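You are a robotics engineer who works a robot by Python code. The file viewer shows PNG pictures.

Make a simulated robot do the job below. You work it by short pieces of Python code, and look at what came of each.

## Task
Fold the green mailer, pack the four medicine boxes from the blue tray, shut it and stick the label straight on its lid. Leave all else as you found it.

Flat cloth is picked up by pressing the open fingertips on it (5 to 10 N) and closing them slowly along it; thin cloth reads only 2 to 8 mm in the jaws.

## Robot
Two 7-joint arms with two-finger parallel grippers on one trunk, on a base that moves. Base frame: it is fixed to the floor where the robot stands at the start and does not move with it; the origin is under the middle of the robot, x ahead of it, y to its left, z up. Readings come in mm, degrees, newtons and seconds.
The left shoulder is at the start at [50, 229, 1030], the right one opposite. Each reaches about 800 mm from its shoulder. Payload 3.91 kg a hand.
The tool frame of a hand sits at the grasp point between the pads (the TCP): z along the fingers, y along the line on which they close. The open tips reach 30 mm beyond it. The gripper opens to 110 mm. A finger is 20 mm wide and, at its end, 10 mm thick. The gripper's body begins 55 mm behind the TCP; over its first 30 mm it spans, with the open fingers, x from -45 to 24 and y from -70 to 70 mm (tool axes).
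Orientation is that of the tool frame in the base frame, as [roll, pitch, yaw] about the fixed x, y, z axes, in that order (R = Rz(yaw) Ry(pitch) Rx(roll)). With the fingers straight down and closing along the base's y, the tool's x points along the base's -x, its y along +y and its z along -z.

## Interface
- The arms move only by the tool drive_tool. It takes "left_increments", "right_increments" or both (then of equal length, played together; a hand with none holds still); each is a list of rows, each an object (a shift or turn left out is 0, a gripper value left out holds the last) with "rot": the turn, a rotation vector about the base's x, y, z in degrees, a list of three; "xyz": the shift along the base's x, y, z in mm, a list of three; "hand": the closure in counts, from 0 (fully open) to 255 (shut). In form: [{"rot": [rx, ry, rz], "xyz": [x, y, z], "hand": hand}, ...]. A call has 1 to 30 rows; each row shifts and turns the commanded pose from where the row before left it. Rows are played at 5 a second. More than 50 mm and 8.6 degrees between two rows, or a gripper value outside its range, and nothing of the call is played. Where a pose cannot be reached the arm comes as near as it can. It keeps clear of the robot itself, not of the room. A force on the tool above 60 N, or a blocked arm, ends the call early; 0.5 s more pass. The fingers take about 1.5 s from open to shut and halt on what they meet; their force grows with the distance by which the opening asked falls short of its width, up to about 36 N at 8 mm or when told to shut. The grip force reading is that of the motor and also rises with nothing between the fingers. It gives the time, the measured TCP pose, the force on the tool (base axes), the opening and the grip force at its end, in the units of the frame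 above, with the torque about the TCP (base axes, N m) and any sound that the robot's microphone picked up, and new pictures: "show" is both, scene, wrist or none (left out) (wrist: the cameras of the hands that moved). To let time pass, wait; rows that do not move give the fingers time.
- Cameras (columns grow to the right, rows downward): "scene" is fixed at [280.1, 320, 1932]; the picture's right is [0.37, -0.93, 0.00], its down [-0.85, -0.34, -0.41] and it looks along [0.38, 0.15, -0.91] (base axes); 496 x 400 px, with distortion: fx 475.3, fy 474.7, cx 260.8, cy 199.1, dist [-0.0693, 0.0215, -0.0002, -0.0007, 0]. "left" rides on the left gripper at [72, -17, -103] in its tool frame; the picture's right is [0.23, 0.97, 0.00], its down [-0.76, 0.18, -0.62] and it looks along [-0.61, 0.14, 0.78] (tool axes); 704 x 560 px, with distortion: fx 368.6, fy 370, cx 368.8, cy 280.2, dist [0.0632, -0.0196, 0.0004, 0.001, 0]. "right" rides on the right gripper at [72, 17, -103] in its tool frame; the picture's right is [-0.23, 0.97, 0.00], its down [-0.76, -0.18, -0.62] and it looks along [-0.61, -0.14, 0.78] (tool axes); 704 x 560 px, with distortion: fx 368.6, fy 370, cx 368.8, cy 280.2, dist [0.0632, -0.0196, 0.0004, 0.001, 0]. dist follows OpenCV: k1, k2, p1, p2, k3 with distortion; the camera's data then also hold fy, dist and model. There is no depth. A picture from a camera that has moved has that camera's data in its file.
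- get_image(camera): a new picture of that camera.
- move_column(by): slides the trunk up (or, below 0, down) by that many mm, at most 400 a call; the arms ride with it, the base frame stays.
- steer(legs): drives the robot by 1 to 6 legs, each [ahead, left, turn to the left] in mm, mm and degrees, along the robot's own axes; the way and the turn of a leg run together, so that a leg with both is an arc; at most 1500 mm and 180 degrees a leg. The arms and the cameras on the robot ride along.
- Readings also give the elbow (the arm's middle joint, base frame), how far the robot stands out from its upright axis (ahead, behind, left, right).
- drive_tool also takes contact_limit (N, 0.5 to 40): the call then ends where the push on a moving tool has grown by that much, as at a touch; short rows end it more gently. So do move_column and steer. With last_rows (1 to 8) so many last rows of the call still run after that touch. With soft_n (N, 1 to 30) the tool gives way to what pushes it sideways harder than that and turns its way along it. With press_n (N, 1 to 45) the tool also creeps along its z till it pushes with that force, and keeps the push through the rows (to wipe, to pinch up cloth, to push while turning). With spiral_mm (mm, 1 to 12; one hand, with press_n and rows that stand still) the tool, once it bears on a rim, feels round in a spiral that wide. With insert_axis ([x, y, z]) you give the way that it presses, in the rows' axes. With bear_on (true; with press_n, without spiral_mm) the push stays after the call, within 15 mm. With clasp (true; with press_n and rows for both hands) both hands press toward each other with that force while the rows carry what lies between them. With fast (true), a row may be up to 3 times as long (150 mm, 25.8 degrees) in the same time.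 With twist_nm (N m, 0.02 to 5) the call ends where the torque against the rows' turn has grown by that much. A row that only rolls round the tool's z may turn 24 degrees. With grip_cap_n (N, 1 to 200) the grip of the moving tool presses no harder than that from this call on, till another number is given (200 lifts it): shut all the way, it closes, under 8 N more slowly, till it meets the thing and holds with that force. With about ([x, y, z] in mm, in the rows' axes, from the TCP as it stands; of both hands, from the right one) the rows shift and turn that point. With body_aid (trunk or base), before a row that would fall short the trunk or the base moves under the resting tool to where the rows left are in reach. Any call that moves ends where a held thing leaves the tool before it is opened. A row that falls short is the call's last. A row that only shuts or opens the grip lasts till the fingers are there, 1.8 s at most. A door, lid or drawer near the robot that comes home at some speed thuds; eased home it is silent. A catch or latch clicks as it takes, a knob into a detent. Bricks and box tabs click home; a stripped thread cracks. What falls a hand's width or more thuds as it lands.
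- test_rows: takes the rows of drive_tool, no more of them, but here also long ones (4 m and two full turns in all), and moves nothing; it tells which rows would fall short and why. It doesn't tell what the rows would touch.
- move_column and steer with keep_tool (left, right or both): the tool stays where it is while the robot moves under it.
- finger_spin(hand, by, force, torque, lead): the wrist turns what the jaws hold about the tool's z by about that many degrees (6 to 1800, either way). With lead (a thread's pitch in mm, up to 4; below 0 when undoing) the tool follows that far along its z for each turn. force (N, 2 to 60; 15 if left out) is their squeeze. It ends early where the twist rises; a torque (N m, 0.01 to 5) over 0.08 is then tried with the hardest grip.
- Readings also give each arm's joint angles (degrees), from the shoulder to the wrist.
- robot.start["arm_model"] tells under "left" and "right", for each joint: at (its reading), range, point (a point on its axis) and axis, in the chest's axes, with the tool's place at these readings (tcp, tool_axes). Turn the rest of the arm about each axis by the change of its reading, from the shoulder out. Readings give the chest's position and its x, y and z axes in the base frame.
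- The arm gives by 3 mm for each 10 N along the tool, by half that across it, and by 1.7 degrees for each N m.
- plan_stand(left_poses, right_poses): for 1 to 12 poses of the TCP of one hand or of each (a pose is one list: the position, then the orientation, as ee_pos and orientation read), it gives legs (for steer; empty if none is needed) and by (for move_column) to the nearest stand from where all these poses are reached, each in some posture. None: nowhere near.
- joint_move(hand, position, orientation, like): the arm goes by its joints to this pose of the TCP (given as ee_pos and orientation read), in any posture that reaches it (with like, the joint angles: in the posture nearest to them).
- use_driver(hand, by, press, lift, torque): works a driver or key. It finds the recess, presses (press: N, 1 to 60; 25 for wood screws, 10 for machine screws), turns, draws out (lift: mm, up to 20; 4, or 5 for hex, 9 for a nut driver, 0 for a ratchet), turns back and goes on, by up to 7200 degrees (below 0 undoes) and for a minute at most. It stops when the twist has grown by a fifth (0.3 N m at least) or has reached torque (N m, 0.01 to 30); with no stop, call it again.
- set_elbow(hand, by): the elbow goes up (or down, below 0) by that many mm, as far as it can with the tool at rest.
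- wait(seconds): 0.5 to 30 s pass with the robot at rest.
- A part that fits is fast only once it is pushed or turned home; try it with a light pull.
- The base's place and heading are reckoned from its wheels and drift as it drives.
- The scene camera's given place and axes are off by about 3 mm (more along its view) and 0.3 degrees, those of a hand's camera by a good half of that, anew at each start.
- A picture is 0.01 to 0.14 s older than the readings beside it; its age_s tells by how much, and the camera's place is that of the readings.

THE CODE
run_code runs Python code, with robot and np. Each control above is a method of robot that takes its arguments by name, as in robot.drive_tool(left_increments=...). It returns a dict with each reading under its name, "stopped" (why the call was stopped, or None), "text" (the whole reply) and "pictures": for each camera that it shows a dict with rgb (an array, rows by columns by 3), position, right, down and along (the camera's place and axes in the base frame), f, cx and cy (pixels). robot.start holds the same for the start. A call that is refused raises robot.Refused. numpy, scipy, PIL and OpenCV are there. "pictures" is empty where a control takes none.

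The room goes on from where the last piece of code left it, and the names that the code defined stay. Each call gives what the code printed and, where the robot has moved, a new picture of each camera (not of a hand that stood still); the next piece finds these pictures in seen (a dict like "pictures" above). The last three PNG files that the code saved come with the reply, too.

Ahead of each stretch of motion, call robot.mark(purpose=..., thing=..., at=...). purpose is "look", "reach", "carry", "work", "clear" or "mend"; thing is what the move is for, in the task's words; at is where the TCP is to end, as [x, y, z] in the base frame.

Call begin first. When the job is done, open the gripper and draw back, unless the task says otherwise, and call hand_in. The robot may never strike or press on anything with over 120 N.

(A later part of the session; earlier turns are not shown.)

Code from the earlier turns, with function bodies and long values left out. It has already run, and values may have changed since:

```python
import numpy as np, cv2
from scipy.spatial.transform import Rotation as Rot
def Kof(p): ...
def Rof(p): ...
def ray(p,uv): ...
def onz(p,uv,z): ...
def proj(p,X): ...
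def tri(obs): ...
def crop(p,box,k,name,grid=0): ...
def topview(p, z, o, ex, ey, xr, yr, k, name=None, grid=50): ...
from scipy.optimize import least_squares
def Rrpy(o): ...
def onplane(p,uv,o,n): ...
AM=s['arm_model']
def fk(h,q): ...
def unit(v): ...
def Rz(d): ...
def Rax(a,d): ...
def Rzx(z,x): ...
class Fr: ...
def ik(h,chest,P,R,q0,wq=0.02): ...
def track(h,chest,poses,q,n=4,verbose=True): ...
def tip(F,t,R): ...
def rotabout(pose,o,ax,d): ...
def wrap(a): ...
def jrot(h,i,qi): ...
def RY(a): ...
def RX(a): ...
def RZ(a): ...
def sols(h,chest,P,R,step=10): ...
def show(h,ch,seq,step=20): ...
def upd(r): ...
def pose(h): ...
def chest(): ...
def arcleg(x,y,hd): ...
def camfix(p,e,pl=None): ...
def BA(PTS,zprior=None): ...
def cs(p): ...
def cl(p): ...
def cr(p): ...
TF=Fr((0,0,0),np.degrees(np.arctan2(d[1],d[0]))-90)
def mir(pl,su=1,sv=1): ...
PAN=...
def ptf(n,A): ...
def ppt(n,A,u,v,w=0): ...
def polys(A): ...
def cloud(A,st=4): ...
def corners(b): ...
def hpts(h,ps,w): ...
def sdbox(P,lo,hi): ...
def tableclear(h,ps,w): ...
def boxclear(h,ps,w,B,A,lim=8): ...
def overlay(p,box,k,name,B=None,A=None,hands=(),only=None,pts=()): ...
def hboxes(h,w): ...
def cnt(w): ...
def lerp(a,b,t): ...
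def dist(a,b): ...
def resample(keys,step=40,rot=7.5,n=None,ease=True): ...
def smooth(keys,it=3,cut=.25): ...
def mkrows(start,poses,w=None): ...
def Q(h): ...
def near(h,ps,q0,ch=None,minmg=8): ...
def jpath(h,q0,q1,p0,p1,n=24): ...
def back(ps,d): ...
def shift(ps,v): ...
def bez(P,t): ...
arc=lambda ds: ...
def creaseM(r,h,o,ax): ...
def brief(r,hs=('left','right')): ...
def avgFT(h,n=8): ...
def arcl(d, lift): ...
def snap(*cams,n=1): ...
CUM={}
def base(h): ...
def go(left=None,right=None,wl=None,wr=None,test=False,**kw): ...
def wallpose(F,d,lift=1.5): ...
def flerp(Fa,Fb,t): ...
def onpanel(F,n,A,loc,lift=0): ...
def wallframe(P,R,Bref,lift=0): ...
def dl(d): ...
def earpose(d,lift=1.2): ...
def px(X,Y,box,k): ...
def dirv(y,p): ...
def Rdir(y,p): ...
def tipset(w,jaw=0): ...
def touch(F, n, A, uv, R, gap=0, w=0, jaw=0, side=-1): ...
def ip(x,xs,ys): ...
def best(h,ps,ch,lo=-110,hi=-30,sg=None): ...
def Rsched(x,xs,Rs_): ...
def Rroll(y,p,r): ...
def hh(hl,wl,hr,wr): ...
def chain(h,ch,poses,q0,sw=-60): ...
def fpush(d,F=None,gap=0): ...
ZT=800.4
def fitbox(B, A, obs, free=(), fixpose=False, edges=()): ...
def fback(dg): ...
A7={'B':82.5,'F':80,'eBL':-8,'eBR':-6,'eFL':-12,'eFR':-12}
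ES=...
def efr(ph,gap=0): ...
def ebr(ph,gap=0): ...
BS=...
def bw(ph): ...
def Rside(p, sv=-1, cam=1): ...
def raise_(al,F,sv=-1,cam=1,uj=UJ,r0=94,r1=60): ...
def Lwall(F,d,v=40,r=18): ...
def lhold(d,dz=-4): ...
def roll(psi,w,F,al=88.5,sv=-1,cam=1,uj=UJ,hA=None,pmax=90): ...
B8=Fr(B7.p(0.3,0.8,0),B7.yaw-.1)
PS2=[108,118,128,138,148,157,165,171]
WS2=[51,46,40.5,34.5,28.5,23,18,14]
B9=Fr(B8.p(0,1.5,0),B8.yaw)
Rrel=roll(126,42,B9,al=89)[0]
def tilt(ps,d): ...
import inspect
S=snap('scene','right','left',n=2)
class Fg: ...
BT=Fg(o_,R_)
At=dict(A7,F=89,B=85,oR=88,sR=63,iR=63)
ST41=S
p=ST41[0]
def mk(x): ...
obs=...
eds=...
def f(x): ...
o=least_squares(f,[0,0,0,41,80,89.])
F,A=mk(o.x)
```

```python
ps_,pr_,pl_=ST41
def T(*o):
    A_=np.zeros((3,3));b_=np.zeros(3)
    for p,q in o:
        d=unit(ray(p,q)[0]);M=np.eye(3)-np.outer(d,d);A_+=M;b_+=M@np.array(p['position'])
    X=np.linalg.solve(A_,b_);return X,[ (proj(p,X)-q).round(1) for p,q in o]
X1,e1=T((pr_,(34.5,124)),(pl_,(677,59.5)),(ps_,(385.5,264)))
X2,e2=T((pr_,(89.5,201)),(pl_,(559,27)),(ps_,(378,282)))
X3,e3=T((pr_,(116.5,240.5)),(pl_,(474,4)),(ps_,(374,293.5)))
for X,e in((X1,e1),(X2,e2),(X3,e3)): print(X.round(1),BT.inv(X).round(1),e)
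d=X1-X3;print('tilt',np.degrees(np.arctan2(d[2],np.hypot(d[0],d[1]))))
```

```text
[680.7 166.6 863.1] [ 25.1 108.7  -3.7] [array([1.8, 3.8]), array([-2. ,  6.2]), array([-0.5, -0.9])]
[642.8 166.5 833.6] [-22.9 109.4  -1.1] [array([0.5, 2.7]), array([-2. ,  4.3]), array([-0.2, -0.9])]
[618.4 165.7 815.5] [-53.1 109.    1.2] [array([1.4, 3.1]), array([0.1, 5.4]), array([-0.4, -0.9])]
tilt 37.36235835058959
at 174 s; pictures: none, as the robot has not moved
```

```python
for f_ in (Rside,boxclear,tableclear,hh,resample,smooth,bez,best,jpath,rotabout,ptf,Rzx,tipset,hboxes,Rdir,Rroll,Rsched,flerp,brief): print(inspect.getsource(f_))
print([ (p[0].round(1)) for p in PS2],WS2)
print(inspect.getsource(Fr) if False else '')
def rpy(R): return Rot.from_matrix(R).as_euler('xyz',degrees=True).round(1)
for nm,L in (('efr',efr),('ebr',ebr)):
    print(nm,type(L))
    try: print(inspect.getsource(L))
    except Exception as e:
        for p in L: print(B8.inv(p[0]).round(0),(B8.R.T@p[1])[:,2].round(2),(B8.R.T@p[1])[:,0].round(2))
```

```text
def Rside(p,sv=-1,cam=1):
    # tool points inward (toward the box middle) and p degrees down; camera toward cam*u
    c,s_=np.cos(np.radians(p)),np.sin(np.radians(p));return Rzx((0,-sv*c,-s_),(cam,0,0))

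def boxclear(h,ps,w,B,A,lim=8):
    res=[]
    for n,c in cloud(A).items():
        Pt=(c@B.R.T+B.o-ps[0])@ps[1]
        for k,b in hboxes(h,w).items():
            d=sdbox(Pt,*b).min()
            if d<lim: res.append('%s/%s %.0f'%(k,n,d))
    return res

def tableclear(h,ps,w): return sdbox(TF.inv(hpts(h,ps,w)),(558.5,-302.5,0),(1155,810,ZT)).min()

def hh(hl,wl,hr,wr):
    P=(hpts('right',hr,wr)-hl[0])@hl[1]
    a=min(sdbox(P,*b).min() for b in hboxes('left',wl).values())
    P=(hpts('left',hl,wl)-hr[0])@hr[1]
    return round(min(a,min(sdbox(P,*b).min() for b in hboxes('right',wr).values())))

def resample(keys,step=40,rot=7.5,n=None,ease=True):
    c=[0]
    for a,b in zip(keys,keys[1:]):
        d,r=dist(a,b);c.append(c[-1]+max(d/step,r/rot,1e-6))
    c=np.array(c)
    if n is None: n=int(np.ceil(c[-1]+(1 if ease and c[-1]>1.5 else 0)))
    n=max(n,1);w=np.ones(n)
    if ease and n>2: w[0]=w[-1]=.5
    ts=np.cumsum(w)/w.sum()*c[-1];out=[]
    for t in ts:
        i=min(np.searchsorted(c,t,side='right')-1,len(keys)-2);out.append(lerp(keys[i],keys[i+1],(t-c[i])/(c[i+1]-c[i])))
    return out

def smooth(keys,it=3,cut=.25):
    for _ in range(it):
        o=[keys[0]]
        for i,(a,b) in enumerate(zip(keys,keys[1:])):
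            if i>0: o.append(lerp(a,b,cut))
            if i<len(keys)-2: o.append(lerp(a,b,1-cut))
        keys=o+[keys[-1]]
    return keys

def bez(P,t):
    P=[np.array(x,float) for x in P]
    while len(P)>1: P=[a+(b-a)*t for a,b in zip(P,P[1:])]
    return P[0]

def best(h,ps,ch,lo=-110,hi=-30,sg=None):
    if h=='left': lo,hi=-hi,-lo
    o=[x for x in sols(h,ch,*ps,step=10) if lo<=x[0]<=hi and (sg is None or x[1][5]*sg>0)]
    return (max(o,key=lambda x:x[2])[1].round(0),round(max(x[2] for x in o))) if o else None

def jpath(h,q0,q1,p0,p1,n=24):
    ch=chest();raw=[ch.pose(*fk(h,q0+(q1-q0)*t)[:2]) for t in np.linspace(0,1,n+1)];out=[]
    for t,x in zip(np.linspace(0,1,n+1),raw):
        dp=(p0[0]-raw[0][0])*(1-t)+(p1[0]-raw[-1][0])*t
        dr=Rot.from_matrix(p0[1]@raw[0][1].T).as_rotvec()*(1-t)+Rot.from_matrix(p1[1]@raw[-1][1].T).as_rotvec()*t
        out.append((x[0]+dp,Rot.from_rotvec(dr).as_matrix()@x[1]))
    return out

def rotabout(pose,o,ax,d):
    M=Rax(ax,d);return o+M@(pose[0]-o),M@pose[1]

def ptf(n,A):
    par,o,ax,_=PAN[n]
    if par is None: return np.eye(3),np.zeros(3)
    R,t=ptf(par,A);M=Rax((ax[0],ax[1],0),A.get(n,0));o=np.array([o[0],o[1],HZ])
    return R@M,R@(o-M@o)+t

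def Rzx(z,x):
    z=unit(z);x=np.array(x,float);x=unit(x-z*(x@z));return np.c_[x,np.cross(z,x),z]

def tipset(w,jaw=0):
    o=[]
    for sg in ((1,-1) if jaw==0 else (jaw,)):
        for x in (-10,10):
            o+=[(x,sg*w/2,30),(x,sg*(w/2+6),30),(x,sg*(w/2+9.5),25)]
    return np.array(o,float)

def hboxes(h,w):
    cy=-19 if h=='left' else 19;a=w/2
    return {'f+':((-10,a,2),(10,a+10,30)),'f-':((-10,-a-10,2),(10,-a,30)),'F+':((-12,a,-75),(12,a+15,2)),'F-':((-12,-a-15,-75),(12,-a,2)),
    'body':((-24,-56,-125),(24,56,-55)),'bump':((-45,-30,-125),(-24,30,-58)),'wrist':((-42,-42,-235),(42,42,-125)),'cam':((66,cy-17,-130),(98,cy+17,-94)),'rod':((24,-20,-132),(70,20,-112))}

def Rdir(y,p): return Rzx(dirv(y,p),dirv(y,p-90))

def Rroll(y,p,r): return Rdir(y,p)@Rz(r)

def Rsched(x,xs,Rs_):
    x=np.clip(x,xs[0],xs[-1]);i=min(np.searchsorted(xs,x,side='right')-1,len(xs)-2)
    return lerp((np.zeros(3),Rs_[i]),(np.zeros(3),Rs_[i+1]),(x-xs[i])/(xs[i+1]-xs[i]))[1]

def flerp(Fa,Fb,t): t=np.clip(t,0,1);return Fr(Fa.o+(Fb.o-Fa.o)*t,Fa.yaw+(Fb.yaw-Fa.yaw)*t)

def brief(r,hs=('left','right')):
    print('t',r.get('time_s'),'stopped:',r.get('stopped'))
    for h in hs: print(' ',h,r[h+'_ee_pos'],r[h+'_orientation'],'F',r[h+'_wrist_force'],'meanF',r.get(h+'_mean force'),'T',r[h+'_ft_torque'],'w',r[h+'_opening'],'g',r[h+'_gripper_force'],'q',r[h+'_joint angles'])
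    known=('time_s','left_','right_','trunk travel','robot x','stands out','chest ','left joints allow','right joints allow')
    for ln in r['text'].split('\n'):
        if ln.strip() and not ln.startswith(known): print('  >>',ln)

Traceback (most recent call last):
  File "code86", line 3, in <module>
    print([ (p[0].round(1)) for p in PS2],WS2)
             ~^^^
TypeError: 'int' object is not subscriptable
at 174 s; pictures: none, as the robot has not moved
```

```python
print(PS2,WS2)
def rpy(R): return Rot.from_matrix(R).as_euler('xyz',degrees=True).round(1)
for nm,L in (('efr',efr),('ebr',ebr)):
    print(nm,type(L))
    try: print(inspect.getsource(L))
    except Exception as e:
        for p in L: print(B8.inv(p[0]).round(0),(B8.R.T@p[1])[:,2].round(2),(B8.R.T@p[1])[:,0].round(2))
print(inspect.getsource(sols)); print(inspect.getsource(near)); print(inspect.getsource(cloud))
for k in PAN: print(k,PAN[k])
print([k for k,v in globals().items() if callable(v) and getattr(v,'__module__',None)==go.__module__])
```

```text
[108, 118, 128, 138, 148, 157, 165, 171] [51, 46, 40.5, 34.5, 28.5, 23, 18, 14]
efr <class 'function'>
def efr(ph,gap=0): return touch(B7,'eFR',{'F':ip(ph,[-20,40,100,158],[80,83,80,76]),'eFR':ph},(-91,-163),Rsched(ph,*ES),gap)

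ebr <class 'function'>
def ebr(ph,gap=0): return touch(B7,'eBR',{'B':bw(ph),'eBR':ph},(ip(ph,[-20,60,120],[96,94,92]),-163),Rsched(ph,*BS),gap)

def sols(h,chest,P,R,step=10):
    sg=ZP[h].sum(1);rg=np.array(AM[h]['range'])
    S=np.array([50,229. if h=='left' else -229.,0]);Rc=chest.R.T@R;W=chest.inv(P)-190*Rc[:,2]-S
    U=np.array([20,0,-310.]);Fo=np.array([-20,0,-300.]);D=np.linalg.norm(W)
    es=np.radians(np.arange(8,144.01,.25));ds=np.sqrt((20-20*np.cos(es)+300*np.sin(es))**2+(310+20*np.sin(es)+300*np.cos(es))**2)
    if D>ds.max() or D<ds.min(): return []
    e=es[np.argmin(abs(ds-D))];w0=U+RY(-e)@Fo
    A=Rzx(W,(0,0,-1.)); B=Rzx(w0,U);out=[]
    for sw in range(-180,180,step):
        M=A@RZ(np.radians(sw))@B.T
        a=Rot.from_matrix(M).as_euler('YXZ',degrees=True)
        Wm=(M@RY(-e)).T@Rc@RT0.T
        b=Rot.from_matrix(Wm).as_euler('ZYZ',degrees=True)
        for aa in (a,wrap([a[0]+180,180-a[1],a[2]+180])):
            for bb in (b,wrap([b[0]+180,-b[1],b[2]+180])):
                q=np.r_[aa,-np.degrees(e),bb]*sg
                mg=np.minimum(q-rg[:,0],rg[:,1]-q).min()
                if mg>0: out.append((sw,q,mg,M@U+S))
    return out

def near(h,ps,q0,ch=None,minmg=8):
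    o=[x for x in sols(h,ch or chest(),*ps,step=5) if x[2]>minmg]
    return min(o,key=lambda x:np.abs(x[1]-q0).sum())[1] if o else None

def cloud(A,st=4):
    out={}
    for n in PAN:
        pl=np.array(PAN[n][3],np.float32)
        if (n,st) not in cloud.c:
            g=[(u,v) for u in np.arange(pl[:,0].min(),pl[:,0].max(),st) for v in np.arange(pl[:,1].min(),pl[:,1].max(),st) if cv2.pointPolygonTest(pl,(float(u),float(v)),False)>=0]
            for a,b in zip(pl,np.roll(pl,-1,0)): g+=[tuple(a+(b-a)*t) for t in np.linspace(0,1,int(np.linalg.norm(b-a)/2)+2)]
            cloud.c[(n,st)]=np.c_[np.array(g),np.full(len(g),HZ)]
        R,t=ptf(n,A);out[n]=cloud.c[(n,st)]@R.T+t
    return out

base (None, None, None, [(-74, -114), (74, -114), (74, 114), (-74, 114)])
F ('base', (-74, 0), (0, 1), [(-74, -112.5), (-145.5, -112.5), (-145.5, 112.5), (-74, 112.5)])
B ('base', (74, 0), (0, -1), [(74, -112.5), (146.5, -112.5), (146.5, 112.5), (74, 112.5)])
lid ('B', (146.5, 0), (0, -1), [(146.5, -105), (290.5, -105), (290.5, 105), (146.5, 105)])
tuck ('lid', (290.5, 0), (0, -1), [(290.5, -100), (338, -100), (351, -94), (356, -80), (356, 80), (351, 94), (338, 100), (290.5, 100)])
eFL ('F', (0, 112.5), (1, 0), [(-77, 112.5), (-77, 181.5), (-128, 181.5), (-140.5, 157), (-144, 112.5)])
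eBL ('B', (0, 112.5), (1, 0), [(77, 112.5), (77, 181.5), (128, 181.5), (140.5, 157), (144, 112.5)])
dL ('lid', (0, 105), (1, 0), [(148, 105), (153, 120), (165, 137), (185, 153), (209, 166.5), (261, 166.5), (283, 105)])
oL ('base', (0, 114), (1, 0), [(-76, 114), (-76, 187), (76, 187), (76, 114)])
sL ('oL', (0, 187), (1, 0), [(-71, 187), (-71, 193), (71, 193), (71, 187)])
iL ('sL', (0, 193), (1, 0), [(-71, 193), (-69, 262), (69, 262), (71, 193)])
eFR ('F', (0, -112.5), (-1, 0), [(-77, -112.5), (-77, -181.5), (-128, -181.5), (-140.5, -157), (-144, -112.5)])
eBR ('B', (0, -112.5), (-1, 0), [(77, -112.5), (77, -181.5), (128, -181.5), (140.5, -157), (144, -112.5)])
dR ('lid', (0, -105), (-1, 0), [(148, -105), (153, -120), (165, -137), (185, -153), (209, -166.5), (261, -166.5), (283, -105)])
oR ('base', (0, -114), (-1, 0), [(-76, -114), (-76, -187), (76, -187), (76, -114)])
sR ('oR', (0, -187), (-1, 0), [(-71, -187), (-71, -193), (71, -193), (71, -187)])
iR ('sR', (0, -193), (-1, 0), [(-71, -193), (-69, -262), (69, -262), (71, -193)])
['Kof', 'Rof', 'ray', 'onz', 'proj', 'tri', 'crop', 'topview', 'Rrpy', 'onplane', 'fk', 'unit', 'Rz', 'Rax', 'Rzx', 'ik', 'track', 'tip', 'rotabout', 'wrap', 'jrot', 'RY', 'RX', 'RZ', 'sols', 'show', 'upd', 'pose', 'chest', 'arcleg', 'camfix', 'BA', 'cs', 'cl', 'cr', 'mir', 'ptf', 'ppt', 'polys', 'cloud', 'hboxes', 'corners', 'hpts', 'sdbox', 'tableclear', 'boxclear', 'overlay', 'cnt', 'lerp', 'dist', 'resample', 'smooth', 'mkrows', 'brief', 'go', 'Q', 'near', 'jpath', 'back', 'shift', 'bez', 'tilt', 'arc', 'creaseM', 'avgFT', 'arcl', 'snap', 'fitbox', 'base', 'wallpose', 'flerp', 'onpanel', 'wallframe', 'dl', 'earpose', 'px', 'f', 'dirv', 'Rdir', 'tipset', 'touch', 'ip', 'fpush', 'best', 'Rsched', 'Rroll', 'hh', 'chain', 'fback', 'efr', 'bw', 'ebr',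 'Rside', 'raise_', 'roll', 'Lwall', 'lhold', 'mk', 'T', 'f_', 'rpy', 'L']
at 174 s; pictures: none, as the robot has not moved
```

```python
def earL(Bdeg,e=-8,F=B9,pit=45,r=47,s=57):
    A={'B':Bdeg,'eBL':e};Rp,t=ptf('eBL',A);c,s_=np.cos(np.radians(pit)),np.sin(np.radians(pit))
    return F.pose(ppt('eBL',A,74+r,112.5+s,0),Rp@Rzx((-s_,-c,0),(-c,s_,0)))
A8=dict(A7,B=81,F=80,oR=89,sR=70,iR=70)
E0=earL(81);ch=chest()
print(E0[0].round(1),rpy(E0[1]),best('left',E0,ch,sg=-1),Q('left'))
print(boxclear('left',E0,24,B9,A8,12),tableclear('left',E0,24))
L1=lhold(89,-4);L2=lhold(83,0)
keys=[L2,shift(L2,(0,6,55)),lerp(shift(L2,(30,70,80)),back(E0,70),.35),shift(back(E0,75),(-12,0,0)),back(E0,45),E0]
pl=resample(smooth(keys,2),step=42,rot=7.5)
PRN=np.array([[543.4,440.4],[613.8,346.2],[702,412],[631.5,506]])
def prnclear(h,ps,w):
    Fp=Fr((*PRN.mean(0),ZT),37);P=np.array([Fp.inv(x) for x in hpts(h,ps,w)]);return sdbox(P,(-80,-60,0),(57,60,76)).min()
q=np.array(Q('left'))
for p in pl:
    q=near('left',p,q);print(B9.inv(p[0]).round(0),boxclear('left',p,26,B9,A8,9),round(tableclear('left',p,26)),round(prnclear('left',p,26)),q.round(0))
Rq=roll(140,33,B9,al=89);print(Rq[0][0],Rq[1],Rrel[0])
```

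```text
[764.6 228.5 846.9] [-167.2   45.5   92.2] None [  76.5   21.4 -102.7  116.5   28.1  -78.6    2.2]
['f+/eBL 12', 'f-/eBL 12', 'F+/eBL 12', 'F-/eBL 12'] 15.444163160616313
[-80.  39.  70.] ['f-/F 7', 'F-/F 7'] 37 162 [ 89.  14. -98.  91.  82. -79. -26.]
[-68.  58. 101.] ['f-/F -2'] 68 161 [ 92.  16. -96.  89.  88. -79. -31.]
[-43.  88. 110.] [] 78 136 [ 92.  19. -96.  82.  94. -77. -42.]
[-17. 119. 113.] [] 81 116 [ 92.  20. -96.  72. 102. -77. -55.]
[ 10. 147. 113.] [] 81 101 [ 91.  18. -96.  58. 111. -79. -69.]
[ 33. 170. 111.] ['body/dL 9'] 78 83 [ 89.  12. -95.  37. 120. -85. -84.]
Traceback (most recent call last):
  File "code88", line 17, in <module>
    q=near('left',p,q);print(B9.inv(p[0]).round(0),boxclear('left',p,26,B9,A8,9),round(tableclear('left',p,26)),round(prnclear('left',p,26)),q.round(0))
                                                                                                                                             ^^^^^^^
AttributeError: 'NoneType' object has no attribute 'round'
at 174 s; pictures: none, as the robot has not moved
```

```python
print(AM['right']['range'],AM['left']['range'])
print(TF.inv(B9.o),B9.yaw)
def rel(ps,F0,F1): return F1.pose(F0.inv(ps[0]),F0.R.T@ps[1])
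for yw in (30,35,40,45):
    BN=Fr(TF.p((668,-135,0))*[1,1,0]+[0,0,B9.o[2]],15.54+yw)
    print('yaw',yw,BN.o.round(0))
    print('  R roll',near('right',rel(Rq[0],B9,BN),np.array(Q('right'))).round(0),best('right',rel(Rq[0],B9,BN),ch,sg=1))
    print('  L hold',best('left',rel(lhold(89),B9,BN),ch,sg=-1))
    E=earL(81,F=BN);print('  L ear',best('left',E,ch,sg=-1),round(prnclear('left',E,26)),round(prnclear('left',back(E,60),26)))
    for cam in (1,-1):
        print('  cam',cam,[ (best('left',raise_(a,BN,1,cam),ch,sg=-1),round(tableclear('left',raise_(a,BN,1,cam),0))) for a in (0,45,88)],[best('left',roll(p_,w_,BN,sv=1,cam=cam)[0],ch,sg=-1) for p_,w_ in((60,70),(108,51),(157,23))])
print(ES[0],[ (R[:,2].round(2),R[:,0].round(2)) for R in ES[1]]);print(BS[0],[ (R[:,2].round(2),R[:,0].round(2)) for R in BS[1]])
```

```text
[[-66.0, 170.0], [-23.0, 147.0], [-147.0, 147.0], [2.0, 144.0], [-164.0, 164.0], [-115.0, 115.0], [-172.0, 172.0]] [[-66.0, 170.0], [-23.0, 147.0], [-147.0, 147.0], [2.0, 144.0], [-164.0, 164.0], [-115.0, 115.0], [-172.0, 172.0]]
[ 669.51 -126.16  800.4 ] 1.1410845861046282
yaw 30 [680.  49. 800.]
Traceback (most recent call last):
  File "code89", line 8, in <module>
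    print('  R roll',near('right',rel(Rq[0],B9,BN),np.array(Q('right'))).round(0),best('right',rel(Rq[0],B9,BN),ch,sg=1))
                                      ^^
NameError: name 'Rq' is not defined
at 174 s; pictures: none, as the robot has not moved
```

```python
Rq=roll(140,33,B9,al=89)
for yw in (30,35,40,45):
    BN=Fr(TF.p((668,-135,0))*[1,1,0]+[0,0,B9.o[2]],15.54+yw)
    print('yaw',yw,BN.o.round(0))
    print('  R roll',near('right',rel(Rq[0],B9,BN),np.array(Q('right'))).round(0),best('right',rel(Rq[0],B9,BN),ch,sg=1))
    print('  L hold',best('left',rel(lhold(89),B9,BN),ch,sg=-1))
    E=earL(81,F=BN);print('  L ear',best('left',E,ch,sg=-1),round(prnclear('left',E,26)),round(prnclear('left',back(E,60),26)))
    for cam in (1,-1):
        print('  cam',cam,[ (best('left',raise_(a,BN,1,cam),ch,sg=-1),round(tableclear('left',raise_(a,BN,1,cam),0))) for a in (0,45,88)],[best('left',roll(p_,w_,BN,sv=1,cam=cam)[0],ch,sg=-1) for p_,w_ in((60,70),(108,51),(157,23))])
print(ES[0],[ (R[:,2].round(2),R[:,0].round(2)) for R in ES[1]]);print(BS[0],[ (R[:,2].round(2),R[:,0].round(2)) for R in BS[1]])
```

```text
yaw 30 [680.  49. 800.]
  R roll [ 88.  30. -96.  67. -80.  82.   5.] (array([  91.,   30., -102.,   67.,  -75.,   79.,    5.]), 36)
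  L hold (array([ 77.,  -1., -87.,  76.,  76., -90.,  16.]), 22)
  L ear (array([ 53.,  43., -61.,  90.,  96., -55., -34.]), 54) 14 23
  cam 1 [((array([  49.,   55., -108.,  101., -123.,  -47.,   83.]), 39), -9), ((array([  41.,   58.,  -85.,  112., -124.,  -23.,   85.]), 32), 11), ((array([  41.,   50.,  -80.,  110., -117.,  -15.,   77.]), 34), 5)] [(array([ 27.,  19., -32., 118.,  46., -77., -99.]), 26), (array([ 77.,  26., -83., 103.,  72., -73., -73.]), 41), (array([  93.,   16., -102.,   92.,   91.,  -74.,  -74.]), 39)]
  cam -1 [((array([-13.,  20.,  -8., 101., 119., -49., -12.]), 43), 6), ((array([ -8.,  24., -14., 112., 101., -39.,  12.]), 32), 17), ((array([  1.,  24., -24., 110.,  95., -31.,  21.]), 34), 5)] [(array([ 27.,  19., -32., 118.,  46., -77.,  81.]), 26), (array([ 77.,  26., -83., 103.,  72., -73., 107.]), 41), (array([  93.,   16., -102.,   92.,   91.,  -74.,  106.]), 39)]
yaw 35 [680.  49. 800.]
  R roll [ 88.  28. -96.  63. -79.  83.  -1.] (array([  91.,   27., -102.,   63.,  -75.,   81.,   -2.]), 34)
  L hold (array([ 77.,  -2., -87.,  74.,  76., -90.,  21.]), 21)
  L ear (array([ 35.,  36., -36.,  98.,  77., -67., -26.]), 46) 7 23
  cam 1 [((array([  37.,   55.,  -96.,  105., -119.,  -42.,   73.]), 39), 18), ((array([  15.,   52.,  -57.,  117., -132.,  -10.,   81.]), 27), 11), ((array([  20.,   43.,  -57.,  114., -104.,   -4.,   53.]), 30), 9)] [(array([ 26.,  18., -35., 121.,  39., -77., -92.]), 23), (array([ 77.,  25., -83., 105.,  70., -74., -65.]), 39), (array([  93.,   15., -102.,   93.,   90.,  -74.,  -67.]), 38)]
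  cam -1 [((array([-18.,  21., -12., 105., 122., -40., -17.]), 39), 21), ((array([-11.,  25., -18., 117.,  97., -29.,  14.]), 27), 27), ((array([ -0.,  25., -28., 114.,  85., -22.,  28.]), 30), 9)] [(array([ 26.,  18., -35., 121.,  39., -77.,  88.]), 23), (array([ 77.,  25., -83., 105.,  70., -74., 115.]), 39), (array([  93.,   15., -102.,   93.,   90.,  -74.,  113.]), 38)]
yaw 40 [680.  49. 800.]
  R roll [ 88.  25. -96.  58. -79.  84.  -8.] (array([  95.,   23., -112.,   58.,  -65.,   77.,  -10.]), 35)
  L hold (array([ 77.,  -4., -88.,  72.,  76., -89.,  26.]), 19)
  L ear (array([ 26.,  31., -26., 104.,  66., -72., -20.]), 40) 24 34
  cam 1 [((array([  14.,   52.,  -72.,  109., -124.,  -33.,   68.]), 35), 34), ((array([  7.,  47., -52., 120., -95.,  -9.,  38.]), 24), 25), ((array([  -1.,   26.,  -33.,  117.,   64.,  -13., -132.]), 27), 22)] [(array([ 26.,  17., -38., 123.,  32., -78., -84.]), 21), (array([ 77.,  23., -84., 106.,  67., -76., -57.]), 38), (array([  93.,   14., -102.,   94.,   89.,  -74.,  -60.]), 37)]
  cam -1 [((array([  14.,   52.,  -72.,  109., -124.,  -33., -112.]), 35), 34), ((array([-13.,  27., -24., 120.,  89., -18.,  20.]), 24), 38), ((array([ -1.,  26., -33., 117.,  64., -13.,  48.]), 27), 22)] [(array([ 26.,  17., -38., 123.,  32., -78.,  96.]), 21), (array([ 77.,  23., -84., 106.,  67., -76., 123.]), 38), (array([  93.,   14., -102.,   94.,   89.,  -74.,  120.]), 37)]
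yaw 45 [680.  49. 800.]
  R roll [ 88.  22. -96.  54. -79.  86. -15.] (array([  94.,   20., -112.,   54.,  -65.,   79.,  -17.]), 35)
  L hold (array([ 78.,  -5., -88.,  69.,  76., -89.,  30.]), 18)
  L ear (array([ 19.,  24., -19., 110.,  56., -78., -17.]), 34) 47 56
  cam 1 [((array([  -2.,   46.,  -57.,  112., -126.,  -27.,   60.]), 32), 46), ((array([ -12.,   30.,  -32.,  123.,   50.,   -6., -122.]), 21), 42), ((array([ -0.,  27., -40., 119.,   6., -10., -75.]), 25), 27)] [(array([ 26.,  16., -42., 124.,  25., -80., -77.]), 20), (array([ 77.,  22., -85., 106.,  65., -77., -50.]), 38), (array([  93.,   13., -102.,   94.,   89.,  -74.,  -54.]), 36)]
  cam -1 [((array([  -2.,   46.,  -57.,  112., -126.,  -27., -120.]), 32), 46), ((array([-12.,  30., -32., 123.,  50.,  -6.,  58.]), 21), 42), ((array([ -0.,  27., -40., 119.,   6., -10., 105.]), 25), 35)] [(array([ 26.,  16., -42., 124.,  25., -80., 103.]), 20), (array([ 77.,  22., -85., 106.,  65., -77., 130.]), 38), (array([  93.,   13., -102.,   94.,   89.,  -74.,  126.]), 36)]
[-25, 30, 90, 158] [(array([ 0.35,  0.07, -0.93]), array([-0.8 ,  0.55, -0.26])), (array([ 0.3 ,  0.19, -0.94]), array([-0.91,  0.35, -0.22])), (array([ 0.14,  0.28, -0.95]), array([-0.99,  0.04, -0.14])), (array([ 0.  ,  0.29, -0.96]), array([-0.98, -0.18, -0.05]))]
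[-20, 30, 60, 90, 125, 163] [(array([-0.08,  0.8 , -0.59]), array([-0.78,  0.31,  0.54])), (array([-0.04,  0.79, -0.62]), array([-0.84,  0.31,  0.45])), (array([ 0.  ,  0.69, -0.72]), array([-0.91,  0.29,  0.28])), (array([ 0.04,  0.56, -0.83]), array([-0.96,  0.24,  0.12])), (array([ 0.11,  0.46, -0.88]), array([-0.93,  0.36,  0.07])), (array([ 0.18,  0.4 , -0.9 ]), array([-0.85,  0.52,  0.06]))]
at 174 s; pictures: none, as the robot has not moved
```

```python
BN=Fr(TF.p((668,-142,0))*[1,1,0]+[0,0,B9.o[2]],15.54+45)
ss=lambda t:(lambda x:x*x*(3-2*x))(np.clip(t,0,1))
N=16;PL=[];PR=[];WR=[]
Rq=roll(139,33.5,B9,al=89)[0];Rq=shift(Rq,(0,0,-1))
for i in range(1,N+1):
    t=i/N;d=41*(1-ss(t/.6));F=flerp(B9,BN,ss((t-.12)/.88));k=ss((t-.7)/.3)
    PL.append(rel(tilt(lhold(89,-4+2.5*ss(t/.3)),d),B9,F))
    PR.append(rel(tilt(lerp(Rrel,Rq,k),d),B9,F));WR.append(42-8.5*k)
print([round(dist(a,b)[1],1) for a,b in zip([base('left')]+PL,PL)],[round(dist(a,b)[0]) for a,b in zip([base('right')]+PR,PR)])
ok=go(left=PL,right=PR,wr=WR,test=True)
if ok:
    robot.mark(purpose='carry',thing='green mailer: set it down turned so that its left side overhangs',at=[float(x) for x in PL[-1][0]])
    r=go(left=PL,right=PR,wr=WR)
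    S=snap('scene','right','left',n=2)
    A8=dict(A7,B=81,F=89,oR=89,sR=70,iR=70)
    overlay(S[0],(300,170,496,380),4.5,'a.png',BN,A8)
    overlay(S[1],(0,0,704,560),1.3,'b.png',BN,A8)
    overlay(S[2],(0,0,704,560),1.3,'c.png',BN,A8)
```

```text
[np.float64(1.2), np.float64(3.4), np.float64(5.0), np.float64(6.4), np.float64(7.4), np.float64(7.9), np.float64(7.9), np.float64(7.5), np.float64(6.8), np.float64(6.3), np.float64(6.0), np.float64(5.5), np.float64(4.7), np.float64(3.7), np.float64(2.4), np.float64(0.9)] [4, 5, 10, 15, 18, 19, 19, 18, 15, 12, 11, 10, 9, 7, 5, 2]
16 rows; every row is in reach
t 177.7 stopped: stopped in row 16 (right hand): the held thing left the tool; the commanded pose is now the measured one
  left [610.4, -3.7, 852.2] [178.8, 0.3, 150.2] F [-0.4, -0.3, 0.0] meanF None T [0.1, 0.01, 0.17] w 2.5 g 35.8 q [75.5, -6.5, -84.2, 68.7, 72.8, -92.0, 29.4]
  right [761.2, -32.4, 880.4] [-169.9, -0.6, 59.7] F [-0.8, 0.1, 1.6] meanF None T [0.05, 0.06, 0.0] w 37.1 g 0.4 q [85.6, 23.1, -90.8, 53.4, -81.7, 87.7, -15.0]
  >> stopped in row 16 (right hand): the held thing left the tool; the commanded pose is now the measured one
   left off target [-1.8  1.3  3.4] 0.4 deg
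   right off target [ 0.8 -1.3  5.5] 1.1 deg
at 178 s; pictures: scene, right, left, a.png, b.png, c.png
```

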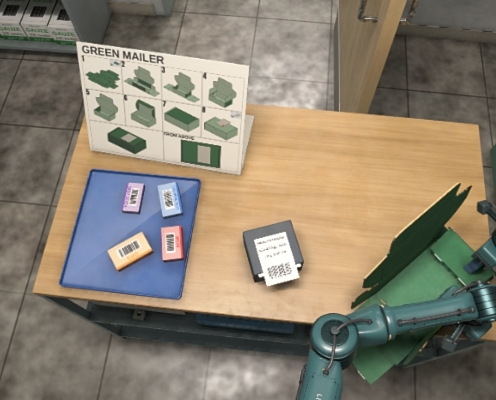

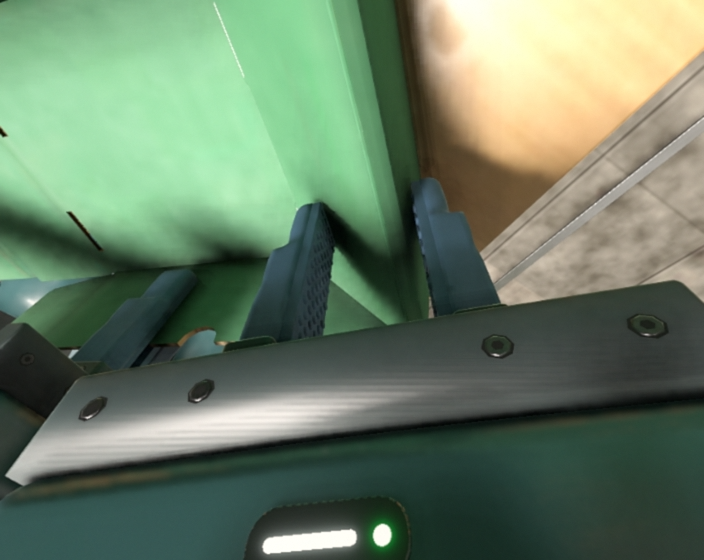

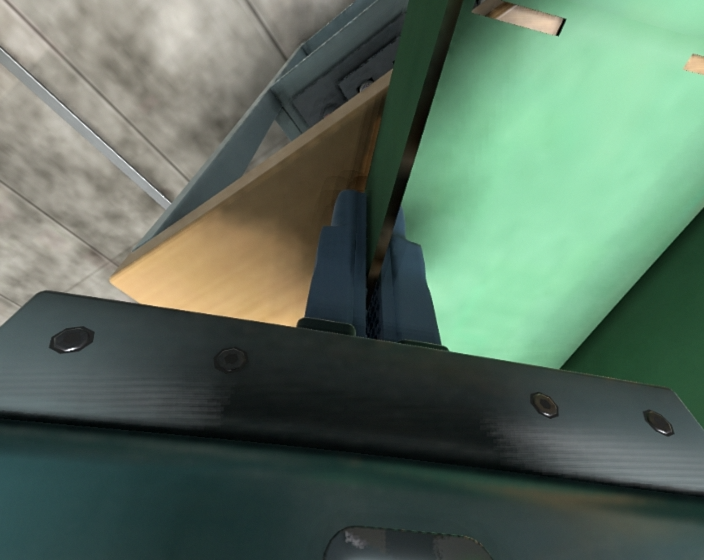

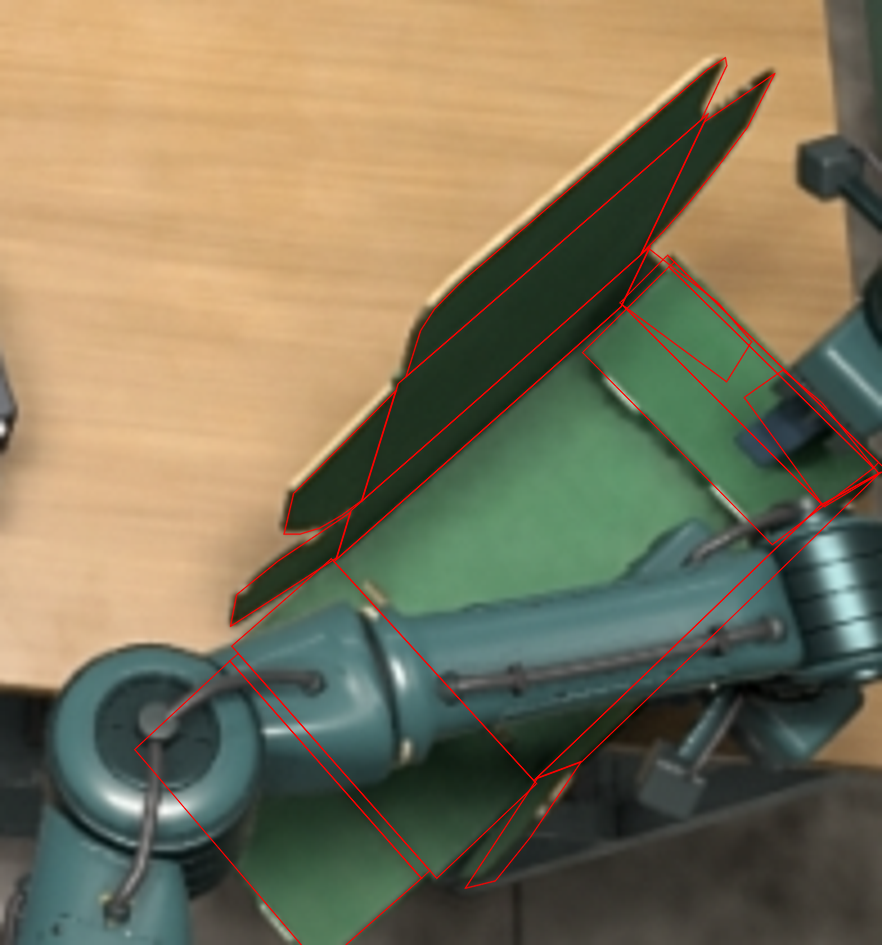

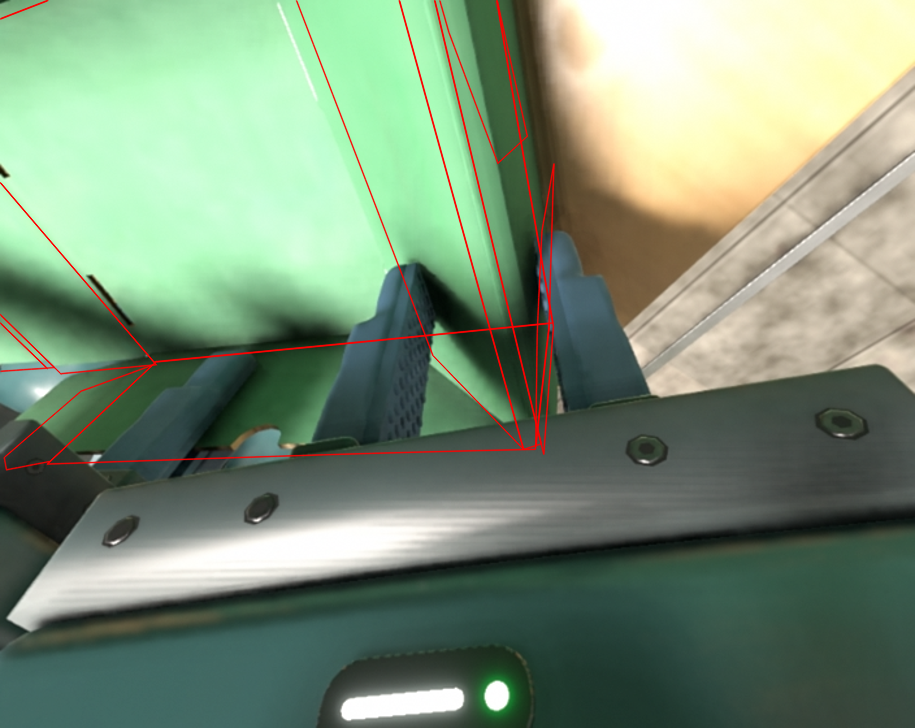

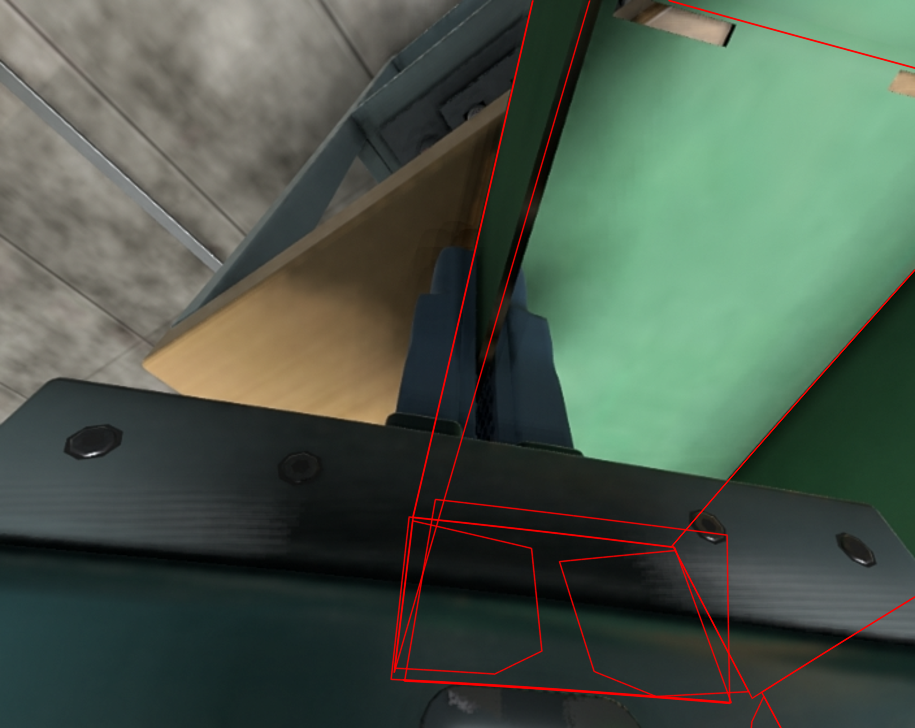

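```python
CUM.clear()
Rq=shift(roll(141,32.5,BN,al=89)[0],(0,0,-1.5))
Lq=shift(pose('left'),(0,0,-2.5))
robot.mark(purpose='work',thing='green mailer: right inner wall rolled further, holding the box',at=[float(x) for x in Rq[0]])
r=go(left=[Lq]*3,right=[lerp(pose('right'),Rq,.6),Rq,Rq],wr=[34,32.5,32.5])
S=snap('right',n=2)
overlay(S,(0,0,704,560),1.3,'b.png',BN,A8)
```

```text
t 178.7 stopped: None
  left [610.4, -3.8, 852.2] [178.7, 0.2, 150.2] F [0.3, 0.2, 5.8] meanF None T [0.11, 0.01, 0.1] w 2.5 g 36.5 q [75.5, -6.6, -84.2, 68.5, 72.7, -92.0, 29.2]
  right [760.8, -32.0, 876.9] [-171.2, -0.1, 60.6] F [0.6, -1.1, 7.3] meanF None T [0.02, 0.02, -0.01] w 32.8 g 2.5 q [85.6, 22.9, -91.3, 54.0, -82.9, 87.2, -14.8]
   left off target [ 0.  -0.1  2.5] 0.1 deg
   right off target [ 0.5 -1.   3.1] 0.1 deg
at 179 s; pictures: scene, right, b.png
```

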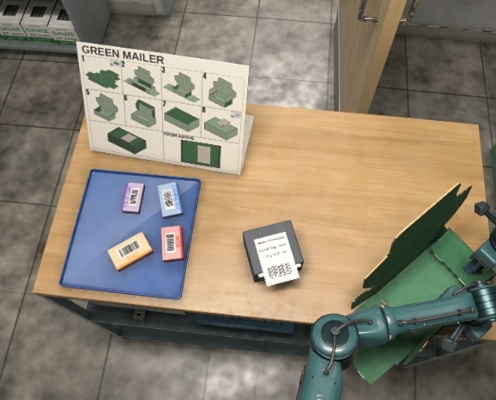

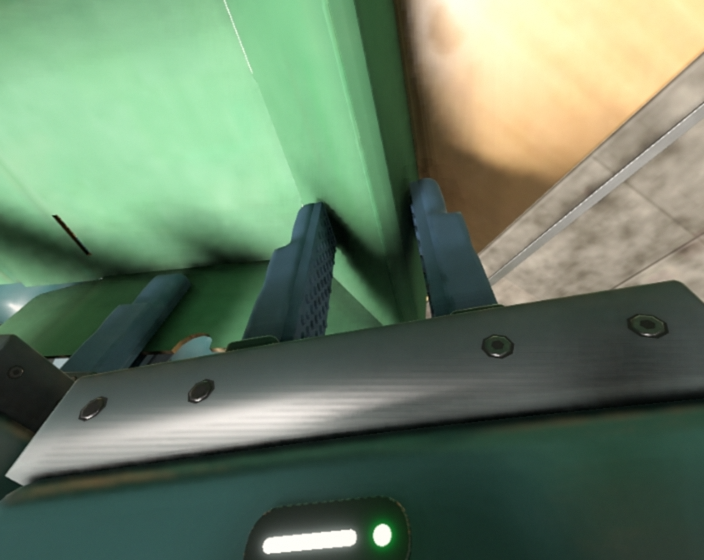

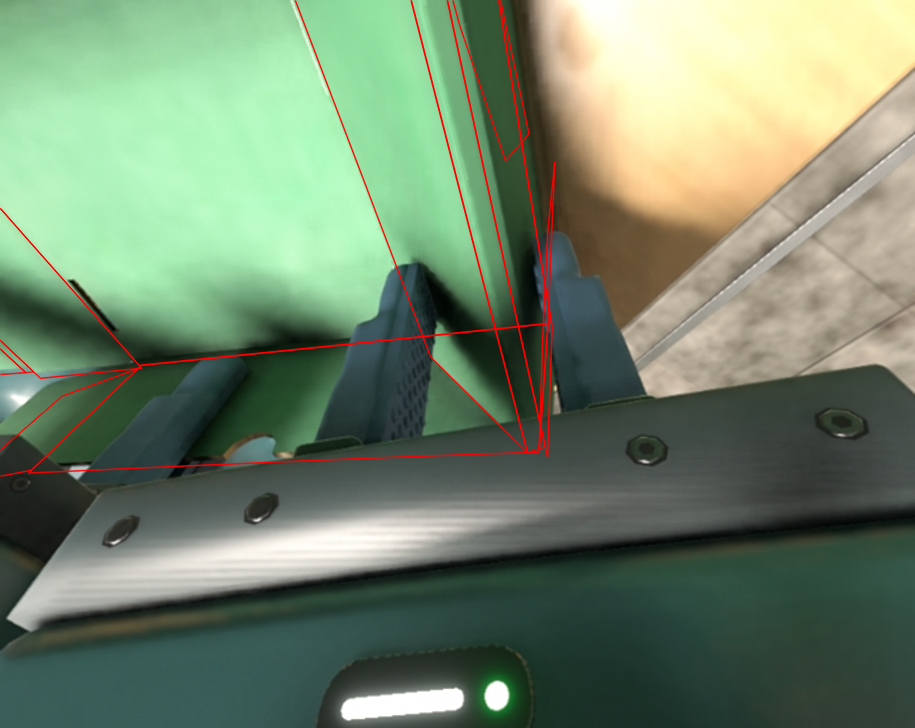

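```python
A8=dict(A7,B=80.5,F=80,oR=89,sR=70,iR=70)
E0=earL(80.5,F=BN);L2=pose('left')
def sh(ps,v,F=None): return shift(ps,(F or BN).R@np.array(v,float))
mid=(BN.p((-20,165,130)),lerp(L2,E0,.5)[1])
keys=[L2,sh(L2,(-2,10,66)),mid,sh(back(E0,72),(-8,0,0)),back(E0,48),E0]
pl=[L2,L2]+resample(smooth(keys,2),step=42,rot=7.5)
q=np.array(Q('left'))
for p in pl:
    q=near('left',p,q);print(BN.inv(p[0]).round(0),boxclear('left',p,26,BN,A8,9),round(tableclear('left',p,26)),round(prnclear('left',p,26)),q.round(0))
go(left=pl,wl=26,test=True)
```

```text
[-75.  39.  52.] ['f-/F 6', 'F-/F 2'] 21 277 [ 75.  -7. -83.  69.  72. -93.  29.]
[-75.  39.  52.] ['f-/F 6', 'F-/F 2'] 21 277 [ 75.  -7. -83.  69.  72. -93.  29.]
[-76.  42.  71.] ['f-/F 3', 'F-/F 2'] 40 279 [ 77.  -6. -82.  70.  73. -95.  30.]
[-73.  55. 106.] ['f-/F 4'] 75 278 [ 79.  -3. -80.  77.  75. -97.  33.]
[-59.  87. 121.] [] 89 251 [ 79.   7. -78.  92.  75. -94.  37.]
[-42. 120. 125.] [] 93 222 [ 77.  18. -77. 105.  74. -89.  38.]
[-21. 149. 125.] [] 92 192 [ 75.  28. -76. 115.  72. -83.  37.]
[  5. 172. 121.] [] 88 161 [ 71.  38. -73. 121.  70. -75.  33.]
[ 36. 191. 114.] [] 80 127 [ 71.  49. -77. 124.  71. -62.  26.]
[ 69. 206. 103.] [] 71 93 [ 70.  58. -81. 122.  75. -48.  16.]
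[ 99. 209.  86.] [] 54 60 [ 71.  62. -87. 118.  83. -35.   4.]
[ 94. 182.  59.] [] 28 48 [ 70.  56. -89. 112.  78. -33.   6.]
[ 90. 169.  46.] [] 15 50 [ 69.  53. -90. 110.  76. -32.   8.]
13 rows; every row is in reach
at 179 s; pictures: scene
```

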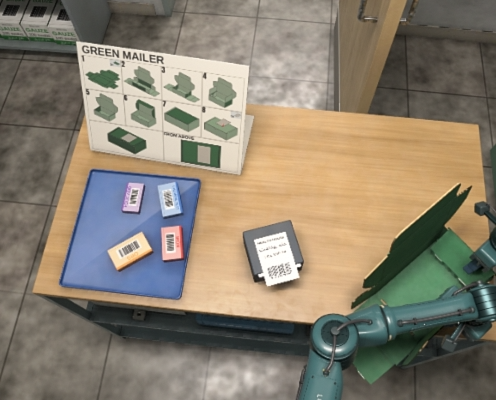

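```python
robot.mark(purpose='reach',thing="green mailer: back wall's left ear",at=[float(x) for x in E0[0]])
r=go(left=pl,wl=32)
print(r['right_wrist_force'],r['right_gripper_force'],r['right_opening'])
S=snap('scene','right','left',n=2)
overlay(S[0],(300,170,496,380),4.5,'a.png',BN,A8)
overlay(S[1],(0,0,704,560),1.3,'b.png',BN,A8)
overlay(S[2],(0,0,704,560),1.3,'c.png',BN,A8)
```

```text
t 181.7 stopped: None
  left [581.1, 203.8, 846.4] [-166.1, 45.4, 152.4] F [0.7, -0.8, 0.6] meanF None T [0.02, 0.02, 0.01] w 31.6 g 0.1 q [51.5, 50.6, -67.8, 109.6, 73.0, -43.1, 2.4]
   left off target [ 2.5  0.6 -0.3] 0.3 deg
[1.7, 0.0, 3.5] 1.1 32.6
at 182 s; pictures: scene, left, a.png, b.png, c.png
```

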